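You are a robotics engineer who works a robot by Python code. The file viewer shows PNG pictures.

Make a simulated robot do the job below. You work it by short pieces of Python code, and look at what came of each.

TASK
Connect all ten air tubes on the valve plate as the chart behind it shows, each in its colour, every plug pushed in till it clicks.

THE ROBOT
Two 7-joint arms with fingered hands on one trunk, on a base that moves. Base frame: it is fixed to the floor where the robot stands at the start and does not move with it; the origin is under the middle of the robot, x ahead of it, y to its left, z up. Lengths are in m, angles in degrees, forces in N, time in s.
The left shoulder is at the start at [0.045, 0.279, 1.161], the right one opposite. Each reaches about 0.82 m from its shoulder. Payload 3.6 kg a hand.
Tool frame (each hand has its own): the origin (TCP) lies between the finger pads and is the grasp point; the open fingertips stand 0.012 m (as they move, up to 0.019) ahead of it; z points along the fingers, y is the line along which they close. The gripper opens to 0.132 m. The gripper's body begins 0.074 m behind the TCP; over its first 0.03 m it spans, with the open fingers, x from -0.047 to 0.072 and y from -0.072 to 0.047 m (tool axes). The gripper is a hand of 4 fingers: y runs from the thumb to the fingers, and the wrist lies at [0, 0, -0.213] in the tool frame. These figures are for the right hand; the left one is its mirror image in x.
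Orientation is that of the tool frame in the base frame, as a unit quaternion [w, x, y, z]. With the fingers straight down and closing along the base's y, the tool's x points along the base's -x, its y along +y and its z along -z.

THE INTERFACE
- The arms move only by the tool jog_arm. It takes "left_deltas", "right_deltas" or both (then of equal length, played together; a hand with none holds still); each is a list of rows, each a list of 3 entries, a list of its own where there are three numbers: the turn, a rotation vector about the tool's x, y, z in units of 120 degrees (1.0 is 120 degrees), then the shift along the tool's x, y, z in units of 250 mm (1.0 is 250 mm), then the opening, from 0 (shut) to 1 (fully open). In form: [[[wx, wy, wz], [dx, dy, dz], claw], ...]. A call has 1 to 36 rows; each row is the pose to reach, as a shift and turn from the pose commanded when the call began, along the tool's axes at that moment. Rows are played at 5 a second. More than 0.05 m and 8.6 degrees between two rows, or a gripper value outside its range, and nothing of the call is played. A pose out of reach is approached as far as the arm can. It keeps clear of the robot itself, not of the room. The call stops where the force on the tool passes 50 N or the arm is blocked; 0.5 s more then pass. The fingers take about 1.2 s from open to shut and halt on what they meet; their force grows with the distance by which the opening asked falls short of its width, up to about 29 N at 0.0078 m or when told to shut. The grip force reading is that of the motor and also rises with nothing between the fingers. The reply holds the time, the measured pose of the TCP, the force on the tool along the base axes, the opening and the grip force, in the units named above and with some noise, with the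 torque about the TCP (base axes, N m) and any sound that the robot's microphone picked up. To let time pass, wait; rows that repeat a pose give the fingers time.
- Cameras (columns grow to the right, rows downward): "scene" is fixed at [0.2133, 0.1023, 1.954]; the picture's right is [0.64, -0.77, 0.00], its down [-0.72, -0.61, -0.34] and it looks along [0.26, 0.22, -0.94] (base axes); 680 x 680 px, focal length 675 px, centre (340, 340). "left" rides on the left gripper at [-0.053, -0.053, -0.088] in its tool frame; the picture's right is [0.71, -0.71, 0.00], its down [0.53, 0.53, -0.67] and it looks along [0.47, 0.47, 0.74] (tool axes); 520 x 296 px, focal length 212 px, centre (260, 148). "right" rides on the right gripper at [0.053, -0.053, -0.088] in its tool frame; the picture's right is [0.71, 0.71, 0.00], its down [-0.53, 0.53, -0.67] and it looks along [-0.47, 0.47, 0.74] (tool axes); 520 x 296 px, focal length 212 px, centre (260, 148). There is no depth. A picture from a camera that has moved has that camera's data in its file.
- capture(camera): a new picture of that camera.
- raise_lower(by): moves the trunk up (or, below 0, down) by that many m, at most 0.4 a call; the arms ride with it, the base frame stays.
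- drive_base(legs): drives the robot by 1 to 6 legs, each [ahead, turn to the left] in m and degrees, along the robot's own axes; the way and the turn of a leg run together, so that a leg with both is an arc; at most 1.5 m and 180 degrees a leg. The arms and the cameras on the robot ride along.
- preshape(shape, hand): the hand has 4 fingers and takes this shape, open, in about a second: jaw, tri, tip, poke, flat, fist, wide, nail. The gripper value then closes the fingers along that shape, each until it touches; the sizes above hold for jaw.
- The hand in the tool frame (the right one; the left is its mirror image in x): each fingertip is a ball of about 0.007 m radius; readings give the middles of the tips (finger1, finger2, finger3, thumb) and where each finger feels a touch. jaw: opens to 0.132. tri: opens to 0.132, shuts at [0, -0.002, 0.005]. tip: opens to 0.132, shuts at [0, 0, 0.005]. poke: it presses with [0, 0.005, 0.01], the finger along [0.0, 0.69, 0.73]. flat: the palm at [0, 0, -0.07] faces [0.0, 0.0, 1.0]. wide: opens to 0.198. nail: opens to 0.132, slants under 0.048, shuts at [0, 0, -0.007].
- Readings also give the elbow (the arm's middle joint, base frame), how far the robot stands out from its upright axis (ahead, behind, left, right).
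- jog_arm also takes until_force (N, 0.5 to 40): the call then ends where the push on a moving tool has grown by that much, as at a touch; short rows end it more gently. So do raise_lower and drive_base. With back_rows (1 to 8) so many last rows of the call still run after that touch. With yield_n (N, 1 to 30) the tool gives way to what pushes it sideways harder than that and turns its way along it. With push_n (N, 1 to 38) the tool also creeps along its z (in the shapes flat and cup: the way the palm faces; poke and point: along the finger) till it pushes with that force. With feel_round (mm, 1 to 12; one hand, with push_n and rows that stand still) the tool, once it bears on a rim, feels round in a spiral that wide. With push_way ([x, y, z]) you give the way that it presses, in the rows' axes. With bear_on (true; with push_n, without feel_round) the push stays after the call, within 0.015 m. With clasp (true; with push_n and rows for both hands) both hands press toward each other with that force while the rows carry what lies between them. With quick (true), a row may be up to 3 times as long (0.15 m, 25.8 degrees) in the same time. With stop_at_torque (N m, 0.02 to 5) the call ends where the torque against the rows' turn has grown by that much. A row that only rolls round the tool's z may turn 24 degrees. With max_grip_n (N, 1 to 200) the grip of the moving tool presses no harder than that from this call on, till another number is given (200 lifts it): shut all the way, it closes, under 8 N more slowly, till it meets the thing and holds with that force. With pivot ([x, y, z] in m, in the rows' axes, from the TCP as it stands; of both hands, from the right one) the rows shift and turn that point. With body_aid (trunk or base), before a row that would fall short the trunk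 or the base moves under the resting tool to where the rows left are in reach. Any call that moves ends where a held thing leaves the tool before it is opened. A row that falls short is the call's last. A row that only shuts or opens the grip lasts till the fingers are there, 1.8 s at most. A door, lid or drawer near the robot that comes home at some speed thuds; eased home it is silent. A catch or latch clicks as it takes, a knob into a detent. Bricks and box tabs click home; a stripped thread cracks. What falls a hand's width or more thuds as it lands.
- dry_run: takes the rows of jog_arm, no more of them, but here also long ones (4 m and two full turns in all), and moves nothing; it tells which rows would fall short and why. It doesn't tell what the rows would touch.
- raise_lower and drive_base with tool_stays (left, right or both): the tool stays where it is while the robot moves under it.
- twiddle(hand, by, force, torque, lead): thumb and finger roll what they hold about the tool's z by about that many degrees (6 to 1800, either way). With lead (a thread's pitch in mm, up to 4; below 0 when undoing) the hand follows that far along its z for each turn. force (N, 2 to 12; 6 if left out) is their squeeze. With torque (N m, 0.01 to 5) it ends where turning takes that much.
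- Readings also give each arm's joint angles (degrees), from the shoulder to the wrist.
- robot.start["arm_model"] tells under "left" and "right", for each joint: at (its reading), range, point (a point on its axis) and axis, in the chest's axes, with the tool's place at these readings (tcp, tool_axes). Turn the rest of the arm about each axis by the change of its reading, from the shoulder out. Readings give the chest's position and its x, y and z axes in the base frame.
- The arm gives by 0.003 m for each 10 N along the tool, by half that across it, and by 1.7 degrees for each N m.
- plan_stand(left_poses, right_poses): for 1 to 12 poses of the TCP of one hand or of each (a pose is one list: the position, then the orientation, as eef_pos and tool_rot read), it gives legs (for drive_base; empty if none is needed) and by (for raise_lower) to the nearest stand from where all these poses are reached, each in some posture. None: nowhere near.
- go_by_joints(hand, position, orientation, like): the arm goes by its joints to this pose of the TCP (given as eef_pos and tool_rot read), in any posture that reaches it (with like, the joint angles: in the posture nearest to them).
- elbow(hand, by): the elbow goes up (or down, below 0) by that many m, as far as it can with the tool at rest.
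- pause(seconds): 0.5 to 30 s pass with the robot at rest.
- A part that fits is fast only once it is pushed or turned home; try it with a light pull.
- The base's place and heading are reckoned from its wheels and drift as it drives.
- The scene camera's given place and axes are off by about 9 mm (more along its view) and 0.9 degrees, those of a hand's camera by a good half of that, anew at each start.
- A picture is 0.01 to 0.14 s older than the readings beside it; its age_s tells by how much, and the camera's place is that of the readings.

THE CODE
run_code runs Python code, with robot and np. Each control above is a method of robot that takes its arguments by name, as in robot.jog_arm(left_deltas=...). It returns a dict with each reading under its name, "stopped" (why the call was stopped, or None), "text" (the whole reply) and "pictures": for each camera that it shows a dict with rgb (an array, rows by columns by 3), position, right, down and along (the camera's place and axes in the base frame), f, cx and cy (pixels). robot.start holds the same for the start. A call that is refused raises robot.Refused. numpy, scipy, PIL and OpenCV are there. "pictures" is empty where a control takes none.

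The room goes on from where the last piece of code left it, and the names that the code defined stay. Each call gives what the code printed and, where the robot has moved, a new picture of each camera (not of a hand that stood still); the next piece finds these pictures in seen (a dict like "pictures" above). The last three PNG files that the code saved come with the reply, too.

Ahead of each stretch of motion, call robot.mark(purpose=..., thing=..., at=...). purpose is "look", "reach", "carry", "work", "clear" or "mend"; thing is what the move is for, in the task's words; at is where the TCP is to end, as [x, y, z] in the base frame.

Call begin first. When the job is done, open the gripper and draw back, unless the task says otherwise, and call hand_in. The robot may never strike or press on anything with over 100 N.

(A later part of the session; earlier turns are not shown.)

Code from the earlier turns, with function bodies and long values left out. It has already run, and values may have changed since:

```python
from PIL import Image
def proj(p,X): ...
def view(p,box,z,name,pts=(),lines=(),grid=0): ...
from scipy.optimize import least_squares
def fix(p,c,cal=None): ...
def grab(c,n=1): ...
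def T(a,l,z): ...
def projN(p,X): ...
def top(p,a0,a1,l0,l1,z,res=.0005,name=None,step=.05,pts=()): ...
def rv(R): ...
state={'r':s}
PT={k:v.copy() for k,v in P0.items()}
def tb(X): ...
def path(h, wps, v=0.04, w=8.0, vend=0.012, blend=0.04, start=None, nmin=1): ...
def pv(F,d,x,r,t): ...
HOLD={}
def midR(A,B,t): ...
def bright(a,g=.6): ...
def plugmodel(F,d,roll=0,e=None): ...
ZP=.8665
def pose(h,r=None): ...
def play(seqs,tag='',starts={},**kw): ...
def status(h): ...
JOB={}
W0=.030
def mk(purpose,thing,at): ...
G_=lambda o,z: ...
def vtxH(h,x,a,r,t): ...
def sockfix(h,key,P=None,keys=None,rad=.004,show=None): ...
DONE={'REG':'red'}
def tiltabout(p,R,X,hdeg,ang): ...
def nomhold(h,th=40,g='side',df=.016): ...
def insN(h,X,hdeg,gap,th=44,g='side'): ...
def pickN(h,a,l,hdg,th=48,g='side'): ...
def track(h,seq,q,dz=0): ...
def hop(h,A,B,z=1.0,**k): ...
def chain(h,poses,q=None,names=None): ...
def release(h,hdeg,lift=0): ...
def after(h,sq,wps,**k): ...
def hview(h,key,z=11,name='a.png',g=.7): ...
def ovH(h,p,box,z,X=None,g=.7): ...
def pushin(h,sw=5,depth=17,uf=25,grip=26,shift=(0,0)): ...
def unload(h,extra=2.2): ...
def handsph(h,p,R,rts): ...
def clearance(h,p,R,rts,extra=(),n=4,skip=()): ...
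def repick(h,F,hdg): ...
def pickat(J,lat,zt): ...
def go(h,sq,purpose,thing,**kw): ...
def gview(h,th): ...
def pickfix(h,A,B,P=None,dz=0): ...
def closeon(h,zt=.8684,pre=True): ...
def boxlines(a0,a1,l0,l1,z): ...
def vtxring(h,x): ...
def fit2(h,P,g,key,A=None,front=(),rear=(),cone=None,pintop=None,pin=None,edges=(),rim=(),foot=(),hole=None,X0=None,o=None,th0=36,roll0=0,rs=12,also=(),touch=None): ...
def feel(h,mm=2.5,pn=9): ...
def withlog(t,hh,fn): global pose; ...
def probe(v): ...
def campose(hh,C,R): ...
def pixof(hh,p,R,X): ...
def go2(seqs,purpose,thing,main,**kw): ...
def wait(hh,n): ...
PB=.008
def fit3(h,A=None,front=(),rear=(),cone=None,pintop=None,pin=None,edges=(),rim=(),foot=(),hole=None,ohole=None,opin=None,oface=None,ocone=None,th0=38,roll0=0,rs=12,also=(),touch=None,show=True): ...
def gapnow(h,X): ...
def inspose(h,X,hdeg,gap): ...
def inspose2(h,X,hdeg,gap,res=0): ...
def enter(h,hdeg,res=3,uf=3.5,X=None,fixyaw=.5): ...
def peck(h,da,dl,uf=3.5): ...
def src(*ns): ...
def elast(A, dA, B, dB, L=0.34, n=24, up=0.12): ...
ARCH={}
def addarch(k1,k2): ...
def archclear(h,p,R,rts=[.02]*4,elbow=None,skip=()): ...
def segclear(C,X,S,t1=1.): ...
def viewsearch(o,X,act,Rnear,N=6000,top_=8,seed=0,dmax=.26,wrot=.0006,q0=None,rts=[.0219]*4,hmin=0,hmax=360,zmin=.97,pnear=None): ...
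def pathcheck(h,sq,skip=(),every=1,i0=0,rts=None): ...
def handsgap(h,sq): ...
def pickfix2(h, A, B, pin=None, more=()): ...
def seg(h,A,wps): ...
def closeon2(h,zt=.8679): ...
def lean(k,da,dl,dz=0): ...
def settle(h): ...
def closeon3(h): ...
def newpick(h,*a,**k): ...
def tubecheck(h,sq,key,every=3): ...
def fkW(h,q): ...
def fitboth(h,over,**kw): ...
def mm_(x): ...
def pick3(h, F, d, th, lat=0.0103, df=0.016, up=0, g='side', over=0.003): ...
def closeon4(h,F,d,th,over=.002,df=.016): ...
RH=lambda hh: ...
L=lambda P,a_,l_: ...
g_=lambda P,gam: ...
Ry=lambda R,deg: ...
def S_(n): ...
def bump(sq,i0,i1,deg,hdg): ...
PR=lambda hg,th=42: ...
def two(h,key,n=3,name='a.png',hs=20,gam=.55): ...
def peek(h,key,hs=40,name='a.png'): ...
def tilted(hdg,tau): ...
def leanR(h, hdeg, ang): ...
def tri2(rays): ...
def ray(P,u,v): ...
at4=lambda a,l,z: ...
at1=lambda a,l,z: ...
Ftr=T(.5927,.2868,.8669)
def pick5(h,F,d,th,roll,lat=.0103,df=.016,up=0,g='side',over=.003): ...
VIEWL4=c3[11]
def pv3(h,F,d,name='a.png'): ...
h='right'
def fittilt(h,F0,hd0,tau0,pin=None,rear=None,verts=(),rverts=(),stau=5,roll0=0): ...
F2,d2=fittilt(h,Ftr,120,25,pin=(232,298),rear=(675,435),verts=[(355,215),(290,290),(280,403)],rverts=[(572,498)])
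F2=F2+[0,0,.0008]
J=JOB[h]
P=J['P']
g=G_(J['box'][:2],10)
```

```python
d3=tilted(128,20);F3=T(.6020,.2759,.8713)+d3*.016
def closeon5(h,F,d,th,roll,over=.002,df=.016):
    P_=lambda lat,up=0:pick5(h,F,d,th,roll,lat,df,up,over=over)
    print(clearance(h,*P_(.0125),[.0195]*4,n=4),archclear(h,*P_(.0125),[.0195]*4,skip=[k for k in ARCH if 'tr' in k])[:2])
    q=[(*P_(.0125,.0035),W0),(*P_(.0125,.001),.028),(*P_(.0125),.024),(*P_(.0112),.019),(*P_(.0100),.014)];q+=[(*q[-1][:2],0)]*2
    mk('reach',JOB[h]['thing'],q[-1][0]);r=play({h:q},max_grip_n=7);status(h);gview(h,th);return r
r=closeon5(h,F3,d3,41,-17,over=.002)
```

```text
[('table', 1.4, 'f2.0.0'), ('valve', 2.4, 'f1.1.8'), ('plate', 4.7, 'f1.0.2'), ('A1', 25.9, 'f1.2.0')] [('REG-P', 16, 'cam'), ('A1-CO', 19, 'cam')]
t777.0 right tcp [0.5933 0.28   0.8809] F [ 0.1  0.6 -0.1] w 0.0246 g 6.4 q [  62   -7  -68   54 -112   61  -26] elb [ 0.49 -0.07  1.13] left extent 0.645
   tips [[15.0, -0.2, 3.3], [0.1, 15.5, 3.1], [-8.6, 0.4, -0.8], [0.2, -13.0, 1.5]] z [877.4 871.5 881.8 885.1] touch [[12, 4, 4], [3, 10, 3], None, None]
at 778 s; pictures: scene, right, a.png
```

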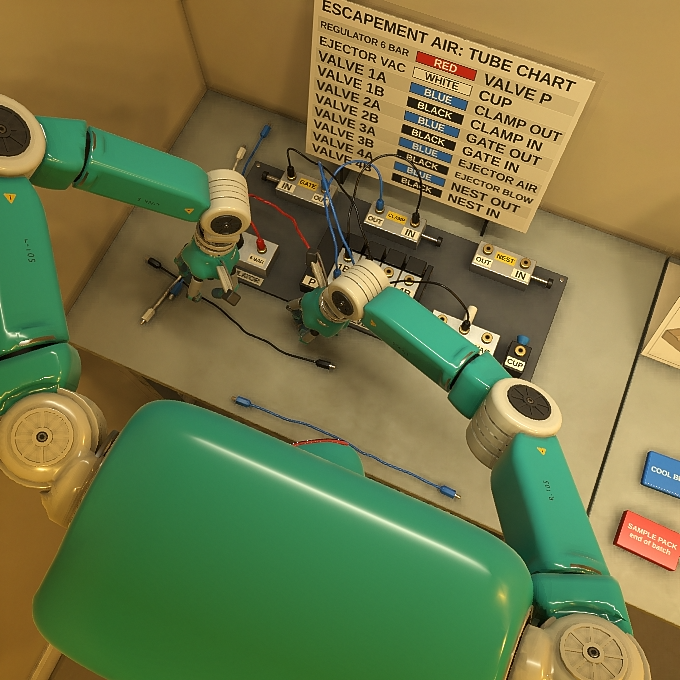

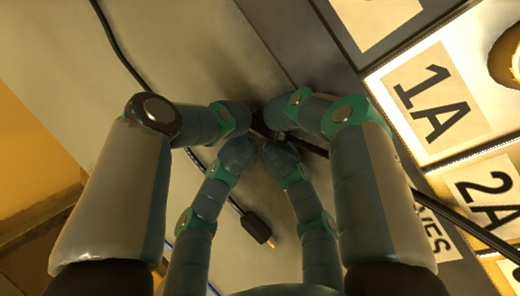

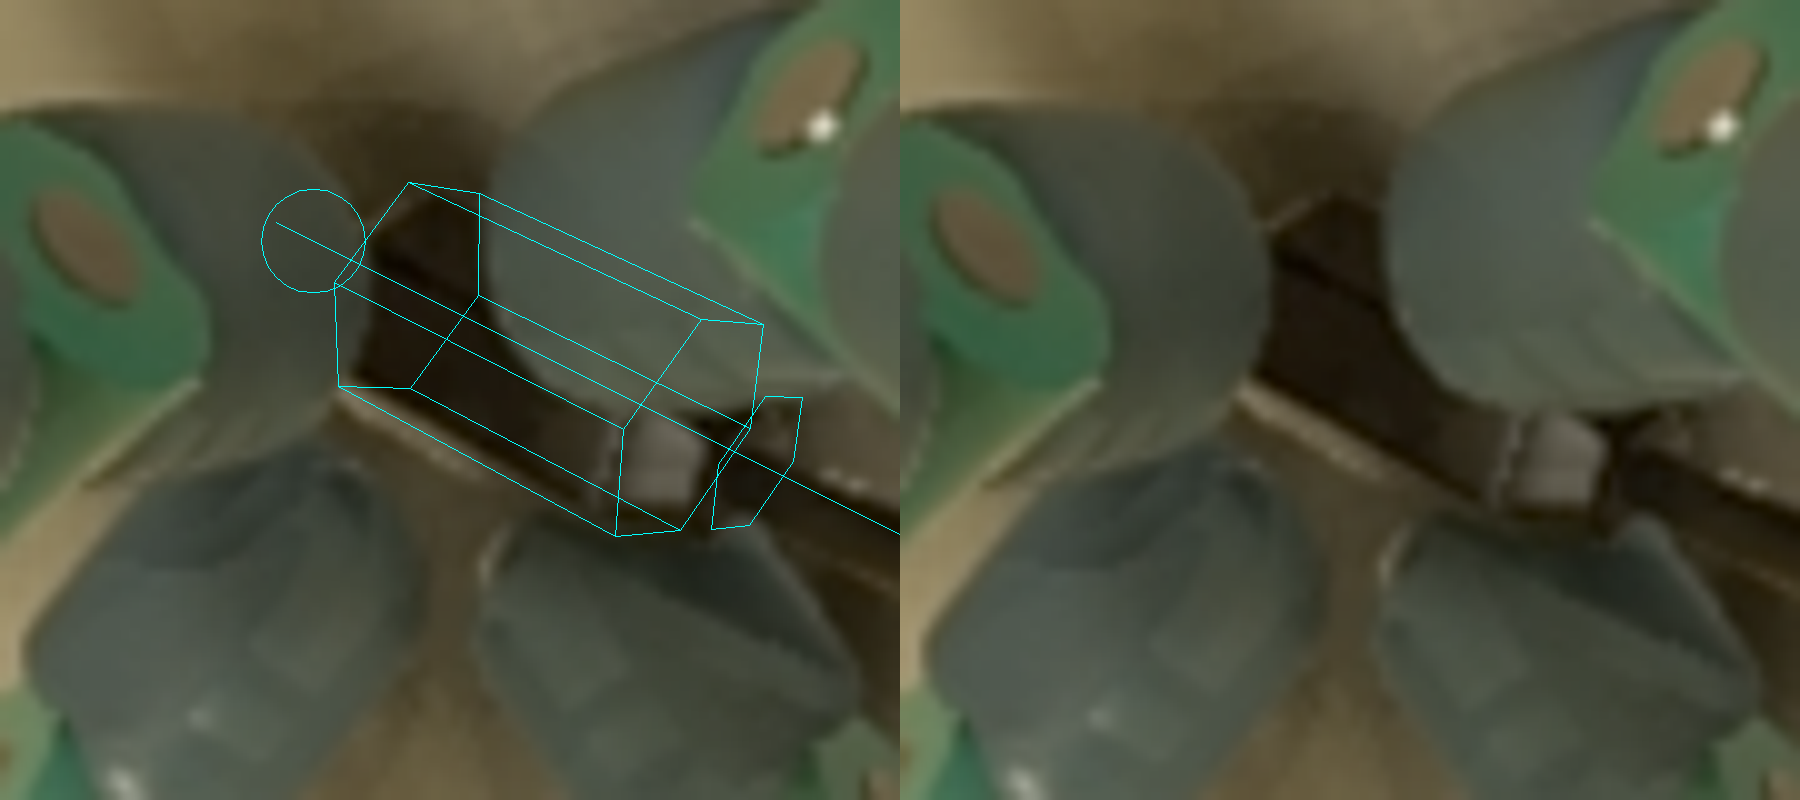

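```python
h='right';HOLD[h]=nomhold(h,37);HOLD[h]['x'][4]=0;p0,R0=pose(h);qR=np.array(state['r']['right_joint angles'])
tr_=ARCH.pop(('BLOW','tr'))
p3,R3=inspose2(h,PT['B3'],230,.008,3);R250=insN(h,PT['B3'],252,.008,37)[1]
print(np.degrees(np.linalg.norm(rv(R0.T@R3))),np.degrees(np.linalg.norm(rv(R0.T@R250))),tb(p3))
wps=[(p0+T(-.012,-.008,.04),midR(R0,R250,.05),0),(T(.585,.21,.975),midR(R0,R250,.4),0),(T(.65,.165,.99),midR(R0,R250,.8),0),(p3+T(-.01,-.006,.03),midR(R250,R3,.7),0),(p3,R3,0)]
sq=path(h,wps,v=.035)
Q,E,EL,M=track(h,sq,qR)
for i,(p,R,w) in enumerate(sq): print(i,tb(p).round(3),Q[i].round(),M[i].min().round(),EL[i].round(3),E[i].round(4))
pathcheck(h,sq,i0=1,skip=('B3',));tubecheck(h,sq,'BLOW')
```

```text
106.10901149029395 122.65795347970553 [0.7194 0.1757 0.937 ]
0 [0.587 0.276 0.902] [  64.   -4.  -69.   62. -113.   62.  -23.] 19.0 [ 0.496 -0.084  1.132] 0.0
1 [0.582 0.266 0.926] [  65.    0.  -70.   71. -115.   64.  -22.] 23.0 [ 0.506 -0.103  1.139] 0.0
2 [0.582 0.255 0.935] [  65.    3.  -70.   77. -118.   65.  -25.] 26.0 [ 0.511 -0.119  1.14 ] 0.0
3 [0.583 0.244 0.945] [  64.    6.  -70.   83. -121.   65.  -29.] 29.0 [ 0.514 -0.134  1.14 ] 0.0
4 [0.584 0.233 0.955] [  64.    9.  -70.   88. -124.   66.  -33.] 32.0 [ 0.516 -0.149  1.14 ] 0.0
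5 [0.584 0.222 0.964] [  63.   11.  -70.   93. -126.   66.  -38.] 34.0 [ 0.518 -0.165  1.14 ] 0.0
6 [0.586 0.212 0.973] [  62.   14.  -70.   97. -129.   66.  -43.] 35.0 [ 0.518 -0.18   1.14 ] 0.0
7 [0.594 0.204 0.977] [  62.   16.  -69.   99. -130.   64.  -50.] 34.0 [ 0.518 -0.192  1.14 ] 0.0
8 [0.604 0.197 0.979] [  61.   18.  -69.  100. -131.   62.  -58.] 33.0 [ 0.517 -0.204  1.139] 0.0
9 [0.614 0.19  0.982] [  60.   20.  -69.  100. -132.   59.  -66.] 32.0 [ 0.515 -0.215  1.138] 0.0
10 [0.624 0.183 0.984] [  59.   22.  -68.  101. -132.   56.  -74.] 32.0 [ 0.513 -0.227  1.137] 0.0
11 [0.634 0.176 0.986] [  58.   24.  -68.  101. -132.   53.  -83.] 32.0 [ 0.511 -0.238  1.137] 0.0
12 [0.644 0.169 0.989] [  58.   26.  -67.  100. -130.   49.  -93.] 34.0 [ 0.509 -0.249  1.137] 0.0
13 [0.663 0.166 0.985] [  57.   26.  -67.   97. -131.   46. -101.] 33.0 [ 0.508 -0.251  1.136] 0.0
14 [0.689 0.168 0.975] [  57.   24.  -68.   92. -135.   42. -106.] 29.0 [ 0.508 -0.242  1.132] 0.0
15 [0.708 0.171 0.963] [  57.   22.  -69.   88. -140.   40. -107.] 24.0 [ 0.506 -0.232  1.126] 0.0
16 [0.716 0.174 0.947] [  56.   20.  -69.   85. -145.   40. -104.] 19.0 [ 0.503 -0.22   1.118] 0.0
17 [0.719 0.176 0.937] [  55.   18.  -69.   83. -148.   40. -101.] 16.0 [ 0.501 -0.212  1.113] 0.0
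right 18 rows; err 0.0000 margin 15 elbow l -0.25..-0.08 [(17.6, 'B4', 'f3.1.0', 17), (18.9, 'A3', 'f4.1.0', 17), (20.9, 'A4', 'f4.1.5', 17), (27, 'B2-GI', 'f1.0.5', 17), (29, 'A2-GO', 'f1.1.5', 17), (43.9, 'valve', 'f1.1.0', 1)]
0 [0.587 0.276 0.902] span 0.253 len 0.340 min radius 0.077 top 1.008 [('REG-P', 86), ('A1-CO', 59), ('B1-CI', 98), ('A2-GO', 41), ('B2-GI', 83)]
3 [0.583 0.244 0.945] span 0.226 len 0.340 min radius 0.079 top 1.038 [('REG-P', 99), ('A1-CO', 73), ('B1-CI', 109), ('A2-GO', 55), ('B2-GI', 94)]
6 [0.586 0.212 0.973] span 0.203 len 0.340 min radius 0.075 top 1.063 [('REG-P', 119), ('A1-CO', 94), ('B1-CI', 126), ('A2-GO', 75), ('B2-GI', 112)]
9 [0.614 0.19  0.982] span 0.183 len 0.340 min radius 0.070 top 1.077 [('REG-P', 121), ('A1-CO', 92), ('B1-CI', 120), ('A2-GO', 69), ('B2-GI', 104)]
12 [0.644 0.169 0.989] span 0.166 len 0.340 min radius 0.065 top 1.091 [('REG-P', 130), ('A1-CO', 98), ('B1-CI', 117), ('A2-GO', 66), ('B2-GI', 96)]
15 [0.708 0.171 0.963] span 0.163 len 0.340 min radius 0.067 top 1.081 [('REG-P', 125), ('A1-CO', 92), ('B1-CI', 83), ('A2-GO', 55), ('B2-GI', 50)]
at 778 s; pictures: none, as the robot has not moved
```

```python
pl0,Rl0=pose('left');sL=path('left',[(*VIEWL4,.03)],v=.025);sL=[(pl0,Rl0,.03)]*5+sL;pathcheck('left',sL)
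r=go2({'right':sq,'left':sL},'carry',JOB[h]['thing'],'right',max_grip_n=9)
if r:two(h,'B3',hs=22)
```

```text
left 11 rows; err 0.0000 margin 27 elbow l 0.54..0.57 [(38, 'REG-P', 'f2.2.0', 10), (51, 'A1-CO', 'f2.2.0', 10), (51.4, 'P', 'f2.1.0', 10), (52.2, 'knob', 'f2.1.5', 0), (55.3, 'valve', 'f2.0.0', 10), (65.2, 'reg', 'f3.0.0', 10)]
right rows 18 err 0.0 margins [105.  19.  77.  43.  16.  49.  65.] elbow l -0.251 -0.084
left rows 18 err 0.0 margins [74. 80. 27. 27. 65. 47. 42.] elbow l 0.543 0.566
hands apart 0.081
t785.1 right tcp [0.7205 0.1733 0.9356] F [-0.5  0.7  0.3] w 0.0236 g 8.4 q [  65   21  -84   83 -150   34  -83] elb [ 0.53 -0.21  1.16] left extent 0.623
   tips [[15.0, -0.2, 3.3], [-0.6, 14.5, 2.6], [-6.2, -0.9, 0.3], [-0.3, -11.0, 1.2]] z [941.5 941.5 931.5 928.7] touch [[11, 3, 3], [3, 12, 3], None, None]
at 787 s; pictures: scene, right, left, a.png
```

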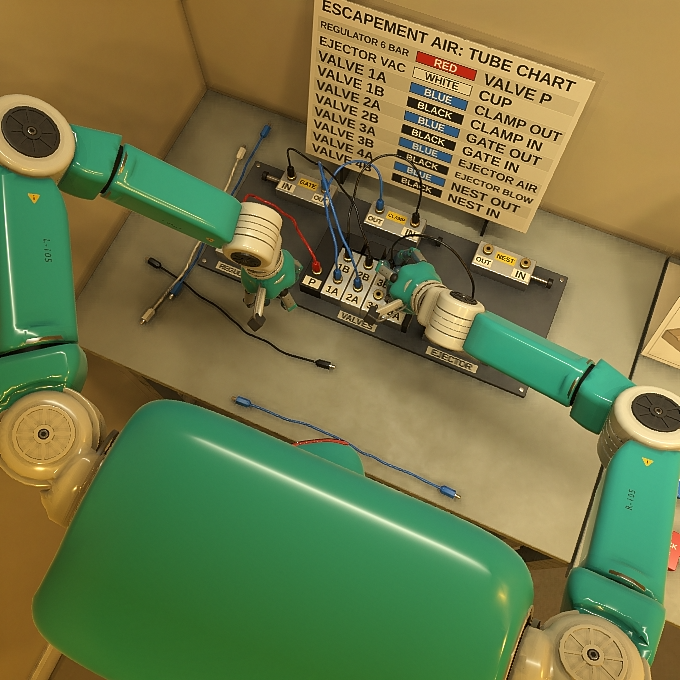

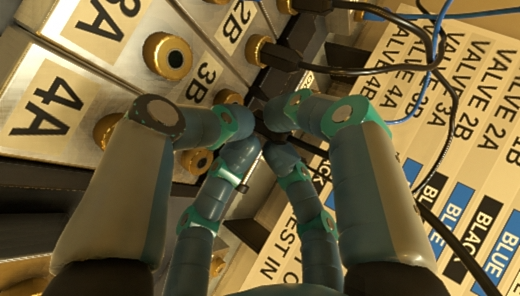

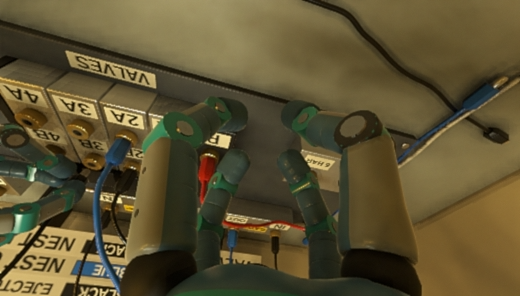

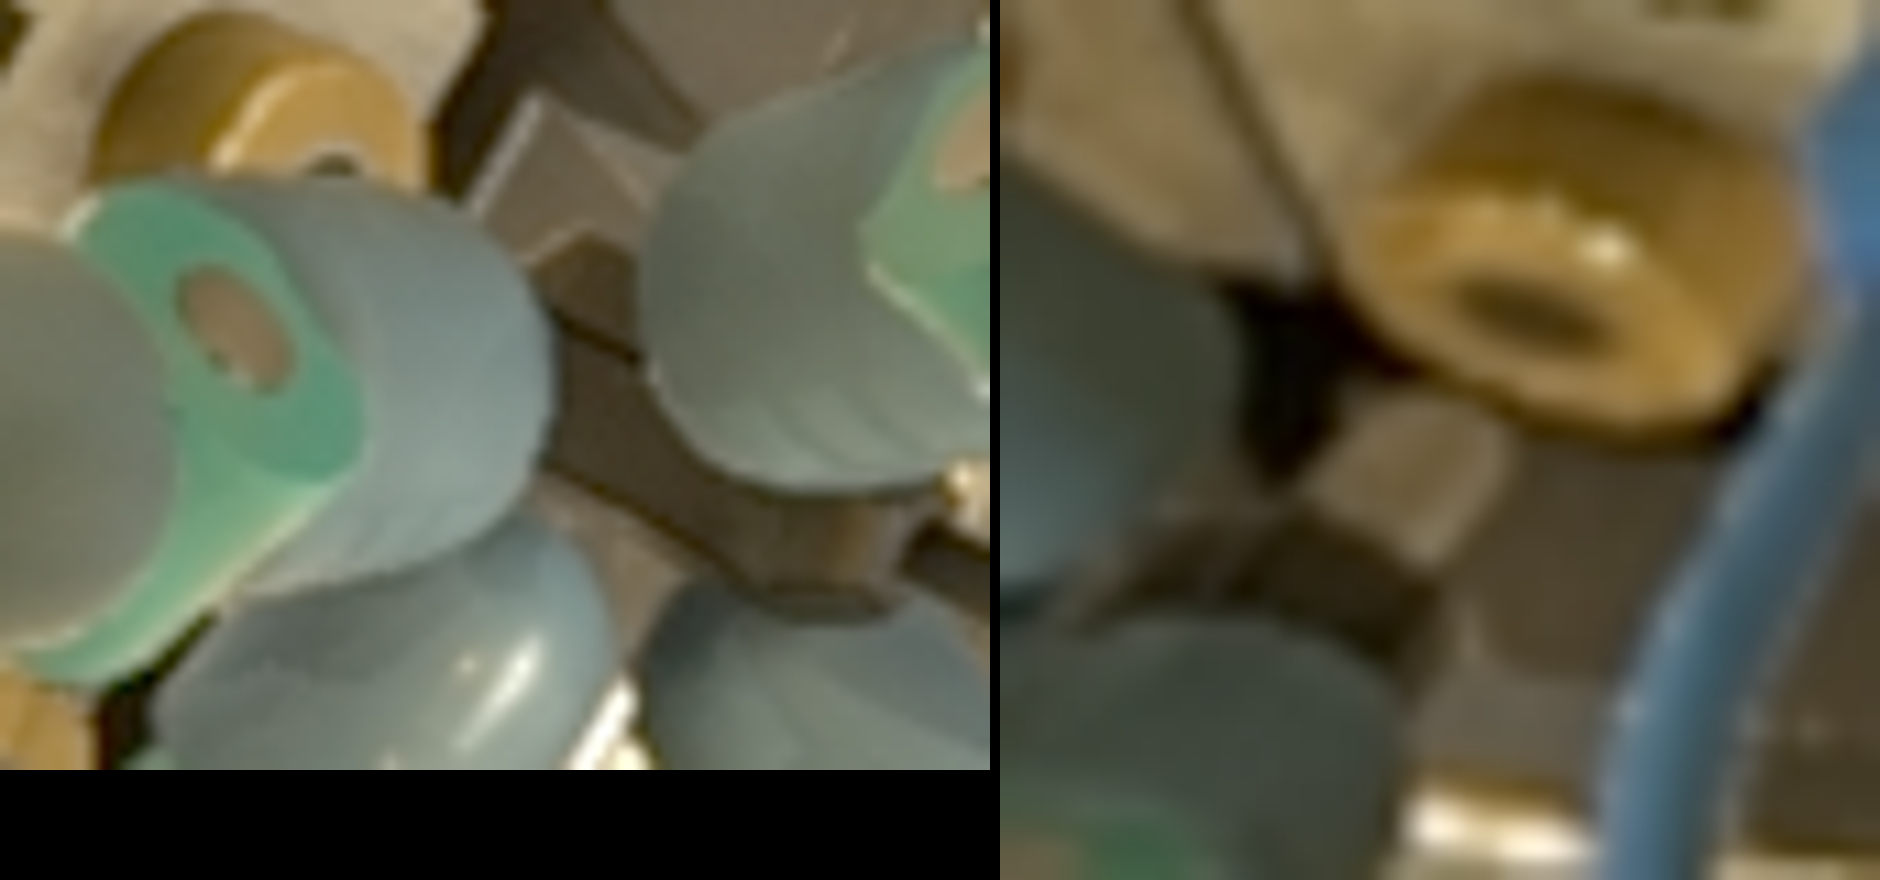

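```python
o=fit3(h,A=(752,592),edges=[(60,(545,468)),(60,(650,530)),(120,(560,318)),(120,(635,358))],front=[(180,(590,232))],rim=[(215,160),(248,92),(300,60),(360,60),(405,100),(425,165)],foot=[(92,170),(115,95),(170,35),(230,10)],ohole=(530,317),opin=(437,458),th0=38)
```

```text
theta 42.0 u 1.1 z 17.2 w 0.1 (tips -0.0) roll 29.5 yaw -2.7 | pinch 17.8 behind the face, 3.0 over the axis socket [-0.8 -1.1  1.9] rms 0.70 max 2.5
pin tip - hole (mm) [ 2.1 -0.6  4.7] tilt 3.6 top leans [ 0.01 -0.06]
at 787 s; pictures: a.png
```

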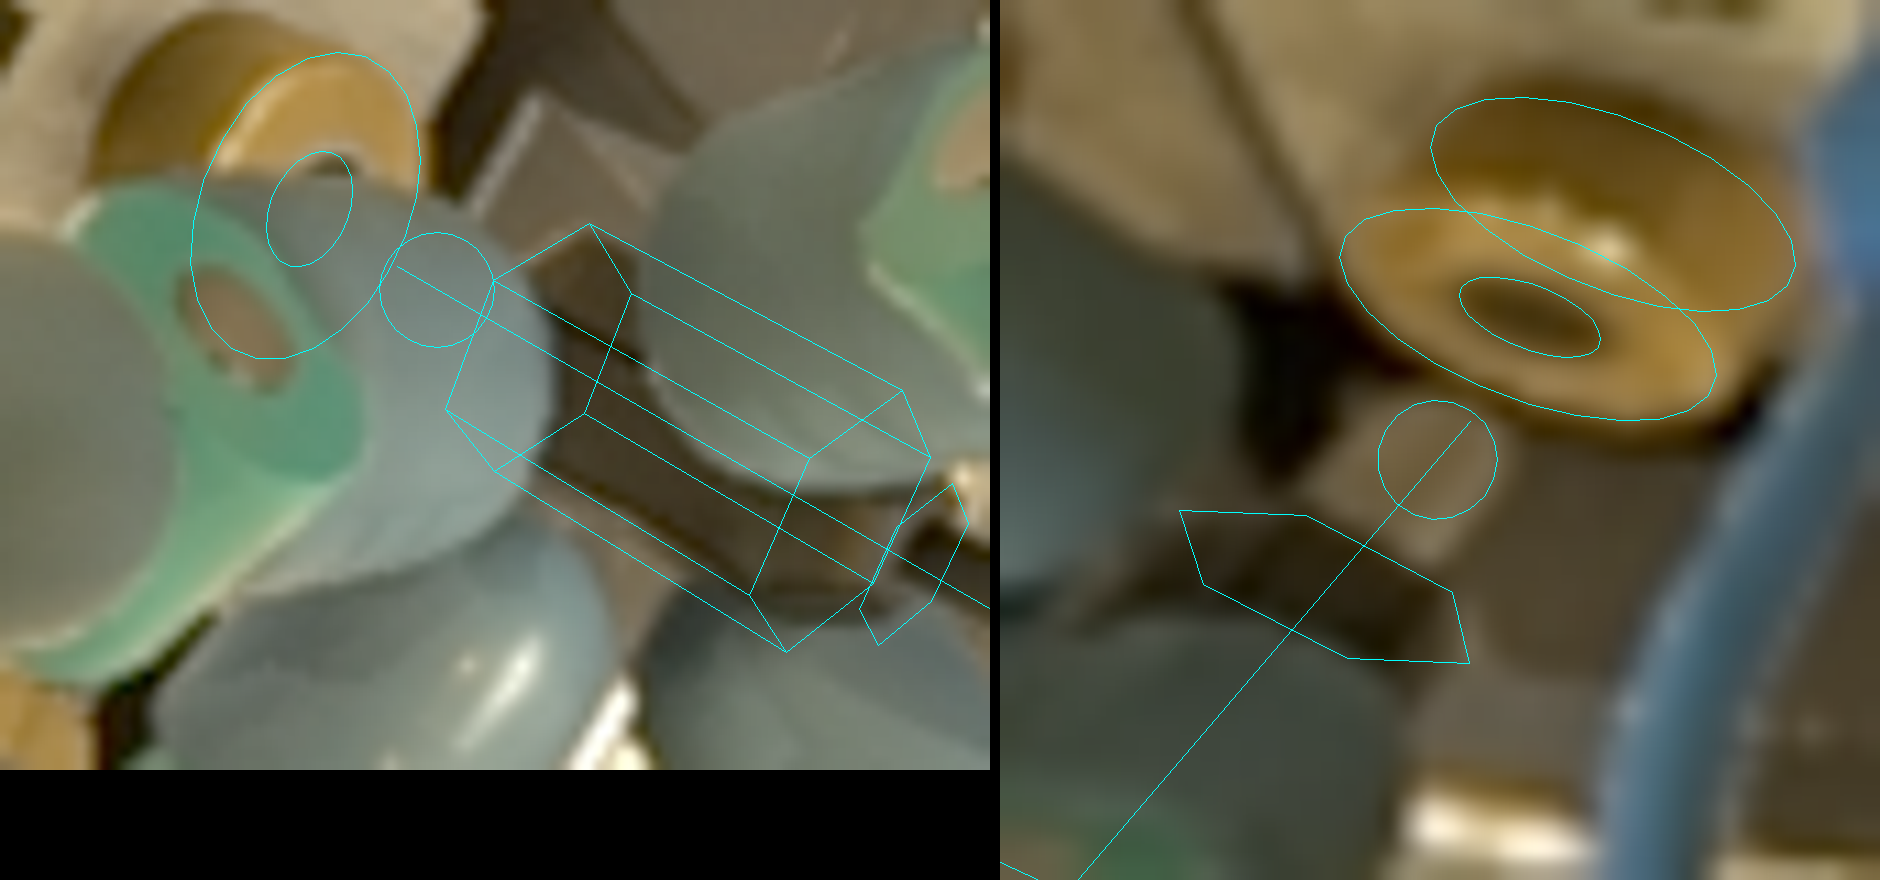

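```python
o=fitboth(h,[(305,512),(445,585)],A=(752,598),edges=[(60,(545,468)),(60,(650,532)),(120,(560,318)),(120,(635,358))],front=[(180,(590,232))],rim=[(215,160),(248,92),(300,60),(360,60),(405,100),(425,165)],foot=[(92,170),(115,95),(170,35),(230,10)],ohole=(530,317),opin=(437,458),th0=38,roll0=14,rs=3)
```

```text
theta 42.4 u 0.8 z 17.6 w -0.2 (tips -0.0) roll 22.5 yaw -3.3 | pinch 17.9 behind the face, 3.4 over the axis socket [-0.  -0.9  1.3] rms 0.93 max 2.8
pin tip - hole (mm) [ 1.5 -0.1  5.4] tilt 4.3 top leans [ 0.01 -0.07]
theta 42.3 u 0.9 z 17.4 w -0.1 (tips -0.0) roll 23.8 yaw -2.5 | pinch 17.9 behind the face, 3.3 over the axis socket [-0.5 -1.   1.7] rms 0.91 max 3.3
pin tip - hole (mm) [ 2.  -0.3  4.9] tilt 3.6 top leans [ 0.01 -0.06]
at 787 s; pictures: a.png
```

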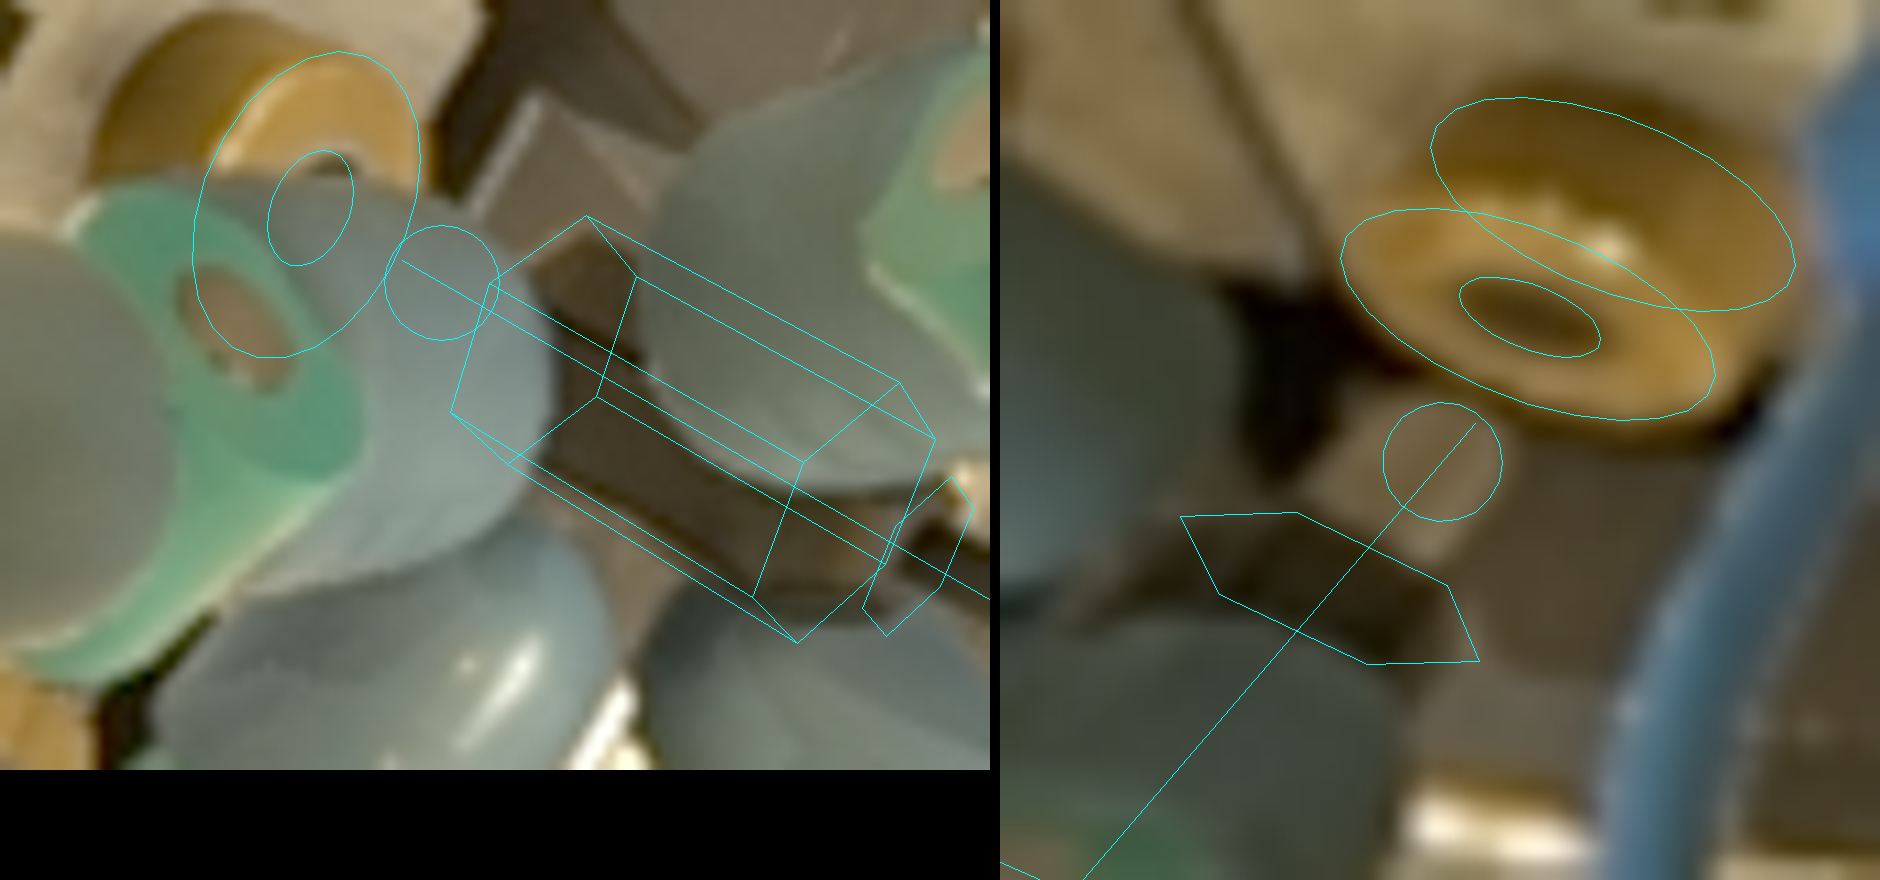

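```python
r=enter(h,230,res=4);peek(h,'B3',22)
```

```text
>> stopped in row 9 (right hand): the force on the tool changed by as much as was asked; the commanded pose now lies on the row's line, as far along as the tool got
t789.8 right tcp [0.7204 0.1763 0.9286] F [1.1 0.1 0.7] w 0.0236 g 9.1 q [  72   19  -89   79 -137   34  -89] elb [ 0.54 -0.19  1.19] left extent 0.623
   tips [[15.0, -0.2, 3.3], [-0.6, 14.5, 2.6], [-6.2, -0.9, 0.3], [-0.3, -11.0, 1.2]] z [933.3 933.8 925.  922.1] touch [[13, 3, 3], [3, 11, 3], None, None]
pin tip - hole (mm) [ 0.4  1.1 -3.4] tilt 4.1 top leans [0.06 0.04]
at 791 s; pictures: scene, right, a.png
```

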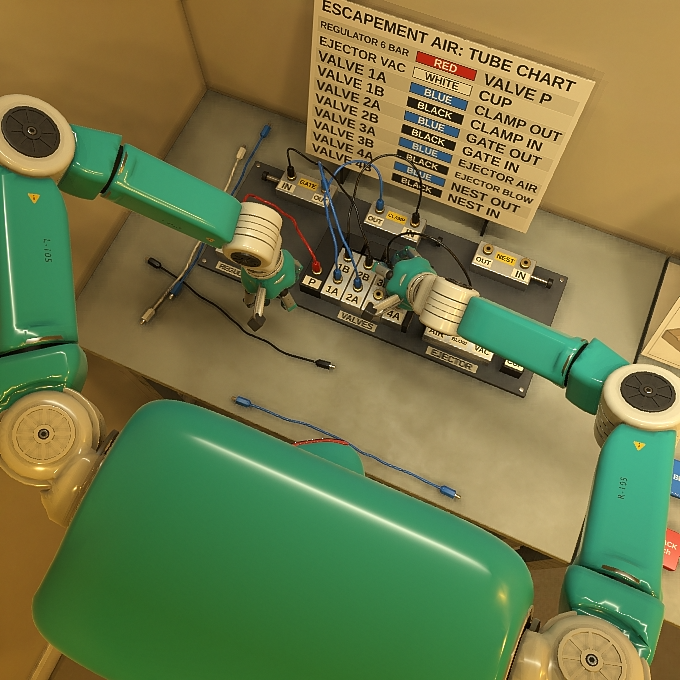

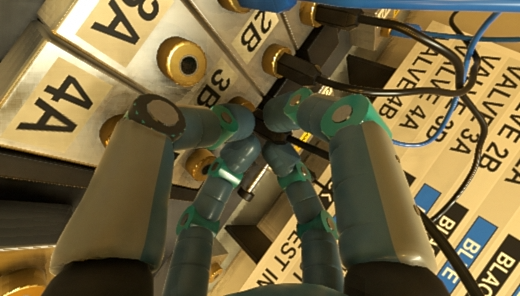

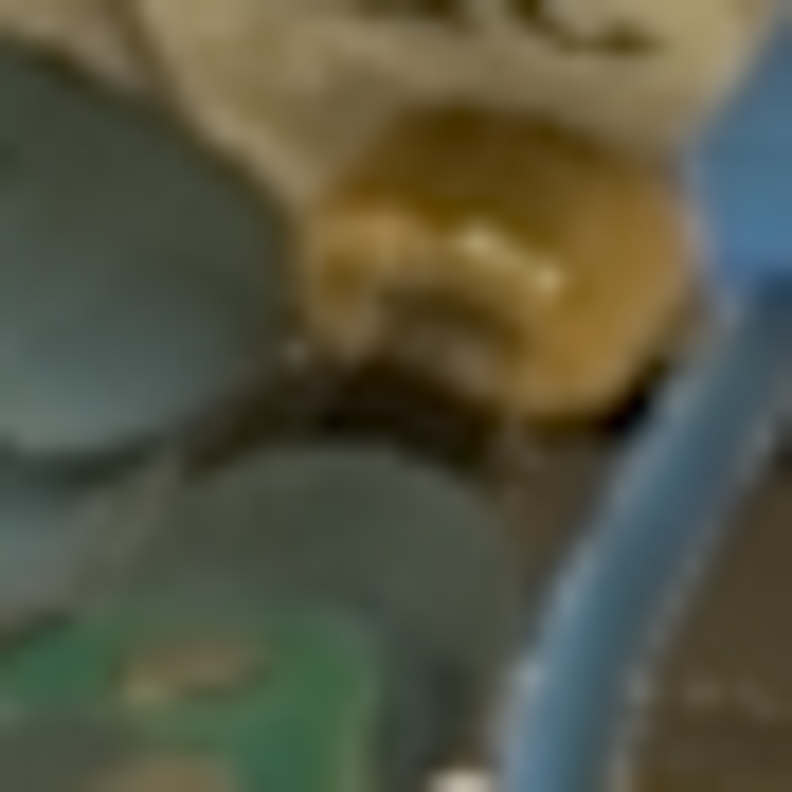

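```python
p0,R0=pose(h);print(clearance(h,p0-[0,0,.0075],R0,[.013,.013,.002,.006],skip=('B3',)))
r=pushin(h,sw=3,depth=16.5)
if 'snap' in str(r.get('heard')):
    DONE['B3']='black';unload(h);addarch('B3','BLOW')
peek(h,'B3',22)
```

```text
[('B4', 5.0, 'f3.1.0'), ('A3', 8.0, 'f4.1.0'), ('A4', 8.9, 'f4.1.8'), ('valve', 9.4, 'f4.0.0')]
  >> heard snap
t794.5 right tcp [0.7193 0.1756 0.9216] F [ 1.6 -3.4 16.2] w 0.0233 g 26.1 q [  73   18  -90   77 -134   34  -91] elb [ 0.54 -0.19  1.19] left extent 0.622
   tips [[14.0, -0.1, 3.1], [-0.2, 12.8, 1.7], [-0.8, -0.5, -3.2], [-0.6, -6.7, -1.1]] z [925.7 926.5 923.4 918.9] touch [[12, 3, 4], [3, 11, 6], None, None]
pin tip - hole (mm) [ -1.2  -0.4 -10.7] tilt 6.0 top leans [0.08 0.07]
t795.4 right tcp [0.7193 0.1755 0.9216] F [1.9 0.6 0.4] w 0.0232 g 25.5 q [  73   18  -90   78 -133   34  -91] elb [ 0.54 -0.18  1.19] left extent 0.622
   tips [[14.0, -0.1, 3.1], [-0.2, 12.8, 1.7], [-0.8, -0.5, -3.2], [-0.6, -6.7, -1.1]] z [925.5 926.4 923.4 919. ] touch [[12, 3, 5], [3, 11, 6], None, None]
at 797 s; pictures: scene, right, a.png
```

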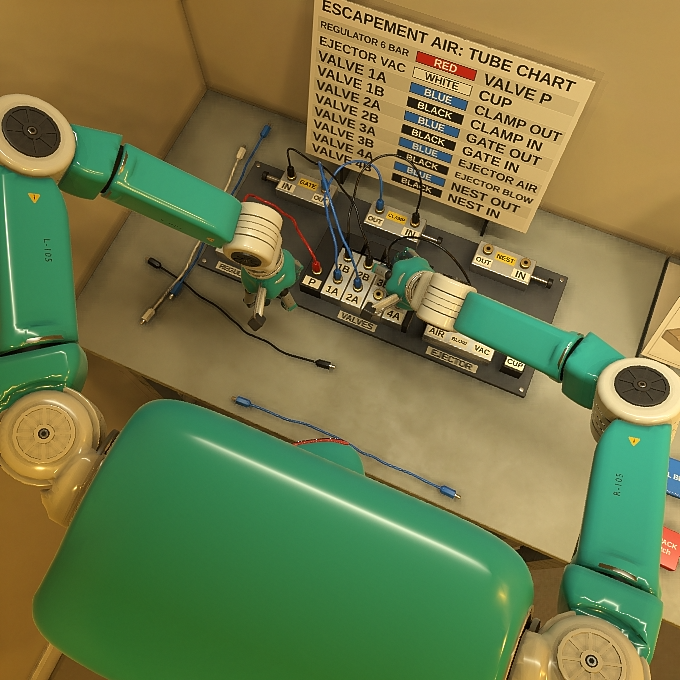

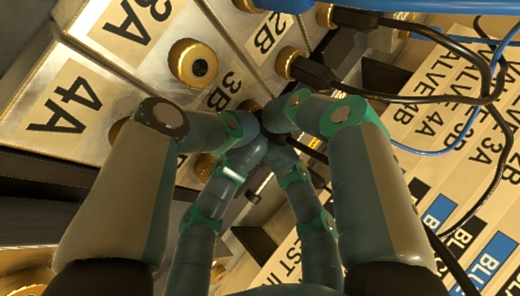

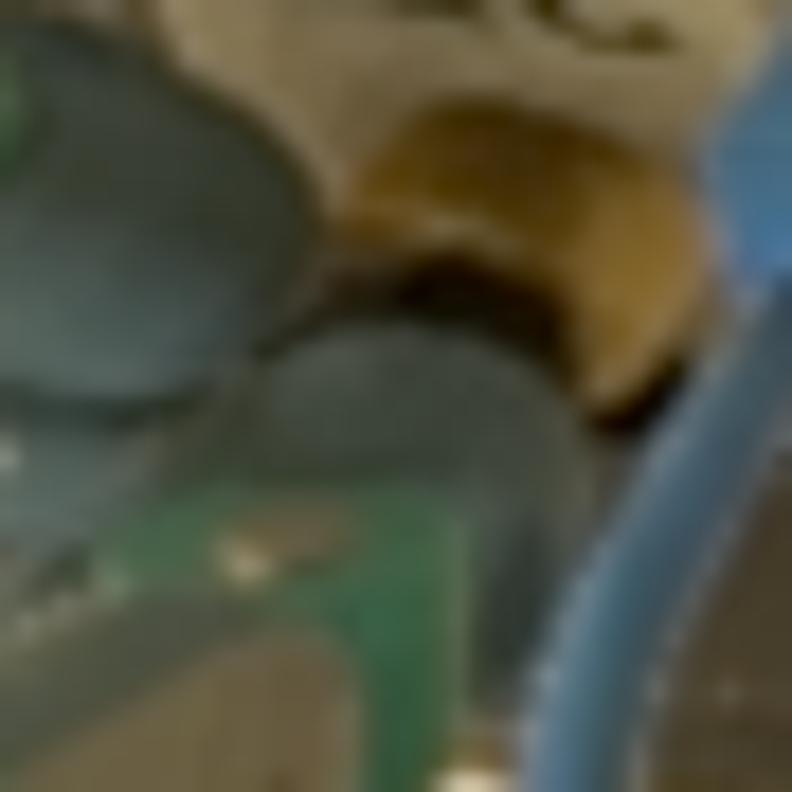

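```python
sc=fix(grab('scene',4),'scene');im=top(sc,.38,.96,.15,.70,ZP,res=.0005,step=.05);Image.fromarray(bright(im,.75)).save('a.png')
def survey(key,hands=('left','right'),hs=range(150,290,10),th=37,done=(),arch=()):
    oldD=dict(DONE);oldA=dict(ARCH)
    for k in done:DONE[k]='x'
    for a_ in arch:addarch(*a_)
    for hh in hands:
        out=[]
        for hg in hs:
            p_,R_=insN(hh,PT[key],hg,0,th);p_=p_-[0,0,.008];rt=[.013,.013,.004,.006]
            c=clearance(hh,p_,R_,rt,n=1,skip=(key,))[0];a=archclear(hh,p_,R_,rt)[0];out.append('%d:%s %.0f|%s %d'%(hg,c[0],c[1],a[0],a[1]))
        print(key,hh,'  '.join(out))
    DONE.clear();DONE.update(oldD);ARCH.clear();ARCH.update(oldA)
survey('B4');survey('VAC');survey('CUP',done=['VAC'])
survey('A4',done=['B4'],arch=[('B4','NI')]);survey('A3',done=['B4','A4'],arch=[('B4','NI'),('A4','NO')]);survey('AIR',done=['B4','A4'],arch=[('B4','NI'),('A4','NO')])
survey('NI');survey('NO',done=['NI','VAC','CUP'],arch=[('B4','NI'),('VAC','CUP')])
```

```text
B4 left 150:A4 -1|B3-BLOW -7  160:A4 -0|B3-BLOW -2  170:A4 1|B3-BLOW 4  180:A3 4|B3-BLOW 9  190:A4 2|B3-BLOW 12  200:A4 0|B3-BLOW -4  210:A4 0|B3-BLOW -12  220:A4 1|B3-BLOW 3  230:A4 6|B3-BLOW -4  240:valve 7|B3-BLOW -18  250:valve 7|B3-BLOW -28  260:coil 6|B3-BLOW -10  270:coil 3|B3-BLOW 4  280:coil 2|B3-BLOW 19
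B4 right 150:A4 0|B3-BLOW -7  160:A4 0|B3-BLOW -2  170:A3 1|B3-BLOW 4  180:A3 3|B3-BLOW 9  190:A4 1|B3-BLOW 12  200:A4 -0|B3-BLOW 16  210:A4 -1|B3-BLOW 20  220:A4 0|B3-BLOW 13  230:A4 4|B3-BLOW -1  240:valve 6|B3-BLOW -18  250:valve 6|B3-BLOW -28  260:valve 6|B3-BLOW -10  270:coil 5|B3-BLOW -2  280:coil 3|B3-BLOW -1
VAC left 150:BLOW 6|B3-BLOW -4  160:ejector 6|B3-BLOW 1  170:ejector 6|B3-BLOW 6  180:ejector 6|B3-BLOW 11  190:ejector 6|B3-BLOW 14  200:ejector 7|B3-BLOW 18  210:ejector 7|B3-BLOW 22  220:cup 7|B3-BLOW 25  230:CUP 2|B3-BLOW 29  240:CUP 0|B3-BLOW 31  250:CUP 1|B3-BLOW 33  260:CUP 4|B3-BLOW 35  270:ejector 8|B3-BLOW 36  280:CUP 4|B3-BLOW 35
VAC right 150:BLOW 5|B3-BLOW -4  160:ejector 6|B3-BLOW 1  170:ejector 6|B3-BLOW 6  180:ejector 6|B3-BLOW 11  190:ejector 6|B3-BLOW 14  200:ejector 6|B3-BLOW 18  210:ejector 6|B3-BLOW 22  220:ejector 6|B3-BLOW 25  230:CUP 3|B3-BLOW 29  240:CUP 1|B3-BLOW 31  250:CUP 1|B3-BLOW 33  260:CUP 4|B3-BLOW 35  270:cup 7|B3-BLOW 36  280:CUP 4|B3-BLOW 35
CUP left 150:cup 7|B3-BLOW 48  160:cup 7|B3-BLOW 53  170:cup 7|B3-BLOW 56  180:cup 7|B3-BLOW 61  190:cup 7|B3-BLOW 66  200:cup 8|B3-BLOW 72  210:cup 8|B3-BLOW 75  220:cup 8|B3-BLOW 79  230:cup 8|B3-BLOW 83  240:cup 8|B3-BLOW 87  250:cup 8|B3-BLOW 89  260:cup 8|B3-BLOW 91  270:cup 8|B3-BLOW 93  280:cup 8|B3-BLOW 91
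CUP right 150:ejector 7|B3-BLOW 18  160:cup 8|B3-BLOW 35  170:cup 7|B3-BLOW 52  180:cup 7|B3-BLOW 61  190:cup 7|B3-BLOW 66  200:cup 7|B3-BLOW 72  210:cup 7|B3-BLOW 75  220:cup 7|B3-BLOW 79  230:cup 7|B3-BLOW 83  240:cup 7|B3-BLOW 87  250:cup 7|B3-BLOW 89  260:cup 8|B3-BLOW 91  270:cup 8|B3-BLOW 93  280:cup 8|B3-BLOW 91
A4 left 150:valve 6|A2-GO 33  160:valve 6|A2-GO 36  170:valve 6|A2-GO 39  180:valve 6|B4-NI 42  190:valve 6|B4-NI 41  200:valve 6|B3-BLOW 36  210:valve 7|B3-BLOW 16  220:valve 7|B3-BLOW -3  230:valve 7|B3-BLOW -18  240:AIR 6|B3-BLOW -5  250:AIR 6|B3-BLOW -6  260:valve 7|B3-BLOW -18  270:valve 7|B3-BLOW -25  280:valve 7|B3-BLOW -19
A4 right 150:A3 6|A1-CO 21  160:valve 6|A2-GO 36  170:valve 6|A2-GO 39  180:valve 6|B4-NI 42  190:valve 6|B4-NI 41  200:valve 6|B4-NI 39  210:valve 6|B4-NI 37  220:valve 6|B4-NI 34  230:valve 6|B3-BLOW 28  240:AIR 6|B3-BLOW 12  250:valve 6|B3-BLOW -4  260:valve 7|B3-BLOW -18  270:valve 7|B3-BLOW -25  280:valve 7|B3-BLOW -19
A3 left 150:A2 5|A2-GO -1  160:A2 5|A2-GO 4  170:A2 6|A2-GO 7  180:valve 6|A4-NO 9  190:A4 6|A4-NO 5  200:A4 5|A4-NO 1  210:A4 4|A4-NO -4  220:A4 -2|A4-NO -7  230:A4 -8|A4-NO -8  240:A4 -9|A4-NO -6  250:A4 -9|A4-NO -3  260:A4 -5|B3-BLOW -4  270:A4 -0|B3-BLOW -17  280:A4 -6|B3-BLOW -9
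A3 right 150:A2 4|A2-GO -1  160:A2 5|A2-GO 4  170:A2 6|A2-GO 7  180:valve 6|A4-NO 9  190:A4 6|A4-NO 5  200:A4 5|A4-NO 1  210:A4 4|A4-NO -4  220:A4 -2|A4-NO -7  230:A4 -7|A4-NO -8  240:A4 -9|A4-NO -6  250:A4 -9|A4-NO -3  260:A4 -6|B3-BLOW -4  270:A4 0|B3-BLOW -17  280:A4 -6|B3-BLOW -9
AIR left 150:ejector 7|B3-BLOW 21  160:ejector 7|B3-BLOW 18  170:ejector 7|B3-BLOW 14  180:ejector 7|B3-BLOW 10  190:ejector 7|B3-BLOW 5  200:ejector 7|B3-BLOW -1  210:BLOW 5|B3-BLOW -6  220:BLOW -1|B3-BLOW -7  230:BLOW -8|B3-BLOW -7  240:BLOW -9|B3-BLOW -3  250:BLOW -9|B3-BLOW 2  260:BLOW -5|B3-BLOW 7  270:BLOW 1|B3-BLOW 10  280:BLOW -6|B3-BLOW 7
AIR right 150:ejector 8|B3-BLOW 21  160:ejector 7|B3-BLOW 18  170:ejector 7|B3-BLOW 14  180:ejector 7|B3-BLOW 10  190:ejector 7|B3-BLOW 5  200:ejector 7|B3-BLOW -1  210:BLOW 6|B3-BLOW -6  220:BLOW -0|B3-BLOW -7  230:BLOW -7|B3-BLOW -7  240:BLOW -9|B3-BLOW -3  250:BLOW -9|B3-BLOW 2  260:BLOW -6|B3-BLOW 7  270:BLOW 1|B3-BLOW 10  280:BLOW -5|B3-BLOW 8
NI left 150:nest 6|B3-BLOW -29  160:nest 6|B3-BLOW -10  170:nest 6|B3-BLOW 13  180:nest 6|B3-BLOW 31  190:nest 6|B3-BLOW 50  200:nest 6|B3-BLOW 65  210:nest 7|B3-BLOW 81  220:nest 7|B3-BLOW 97  230:nest 7|B3-BLOW 113  240:nest 7|B3-BLOW 120  250:nest 7|B3-BLOW 124  260:nest 7|B3-BLOW 129  270:nest 7|B3-BLOW 134  280:nest 7|B3-BLOW 140
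NI right 150:nest 6|B3-BLOW -29  160:nest 6|B3-BLOW -10  170:nest 6|B3-BLOW 13  180:nest 6|B3-BLOW 31  190:nest 6|B3-BLOW 32  200:nest 6|B3-BLOW 26  210:nest 6|B3-BLOW 32  220:nest 6|B3-BLOW 45  230:nest 6|B3-BLOW 63  240:nest 6|B3-BLOW 82  250:nest 6|B3-BLOW 102  260:nest 7|B3-BLOW 122  270:nest 7|B3-BLOW 134  280:nest 7|B3-BLOW 140
NO left 150:nest 6|B4-NI -13  160:nest 6|B3-BLOW -7  170:nest 6|B3-BLOW -8  180:nest 6|B3-BLOW -12  190:nest 6|VAC-CUP -18  200:nest 6|VAC-CUP -24  210:nest 6|VAC-CUP -27  220:nest 6|VAC-CUP -33  230:NI -1|VAC-CUP -6  240:NI -9|B4-NI -10  250:NI -10|B4-NI -8  260:NI -4|B4-NI -13  270:nest 6|B4-NI -13  280:NI -4|B4-NI -9
NO right 150:nest 7|B4-NI -13  160:nest 6|B3-BLOW -7  170:nest 6|B3-BLOW -8  180:nest 6|B3-BLOW -12  190:nest 6|VAC-CUP -18  200:nest 6|VAC-CUP -24  210:nest 6|VAC-CUP -27  220:nest 6|VAC-CUP -33  230:NI -0|VAC-CUP -6  240:NI -9|B4-NI -10  250:NI -10|B4-NI -8  260:NI -4|B4-NI -13  270:nest 6|B4-NI -13  280:NI -4|B4-NI -9
at 799 s; pictures: a.png
```

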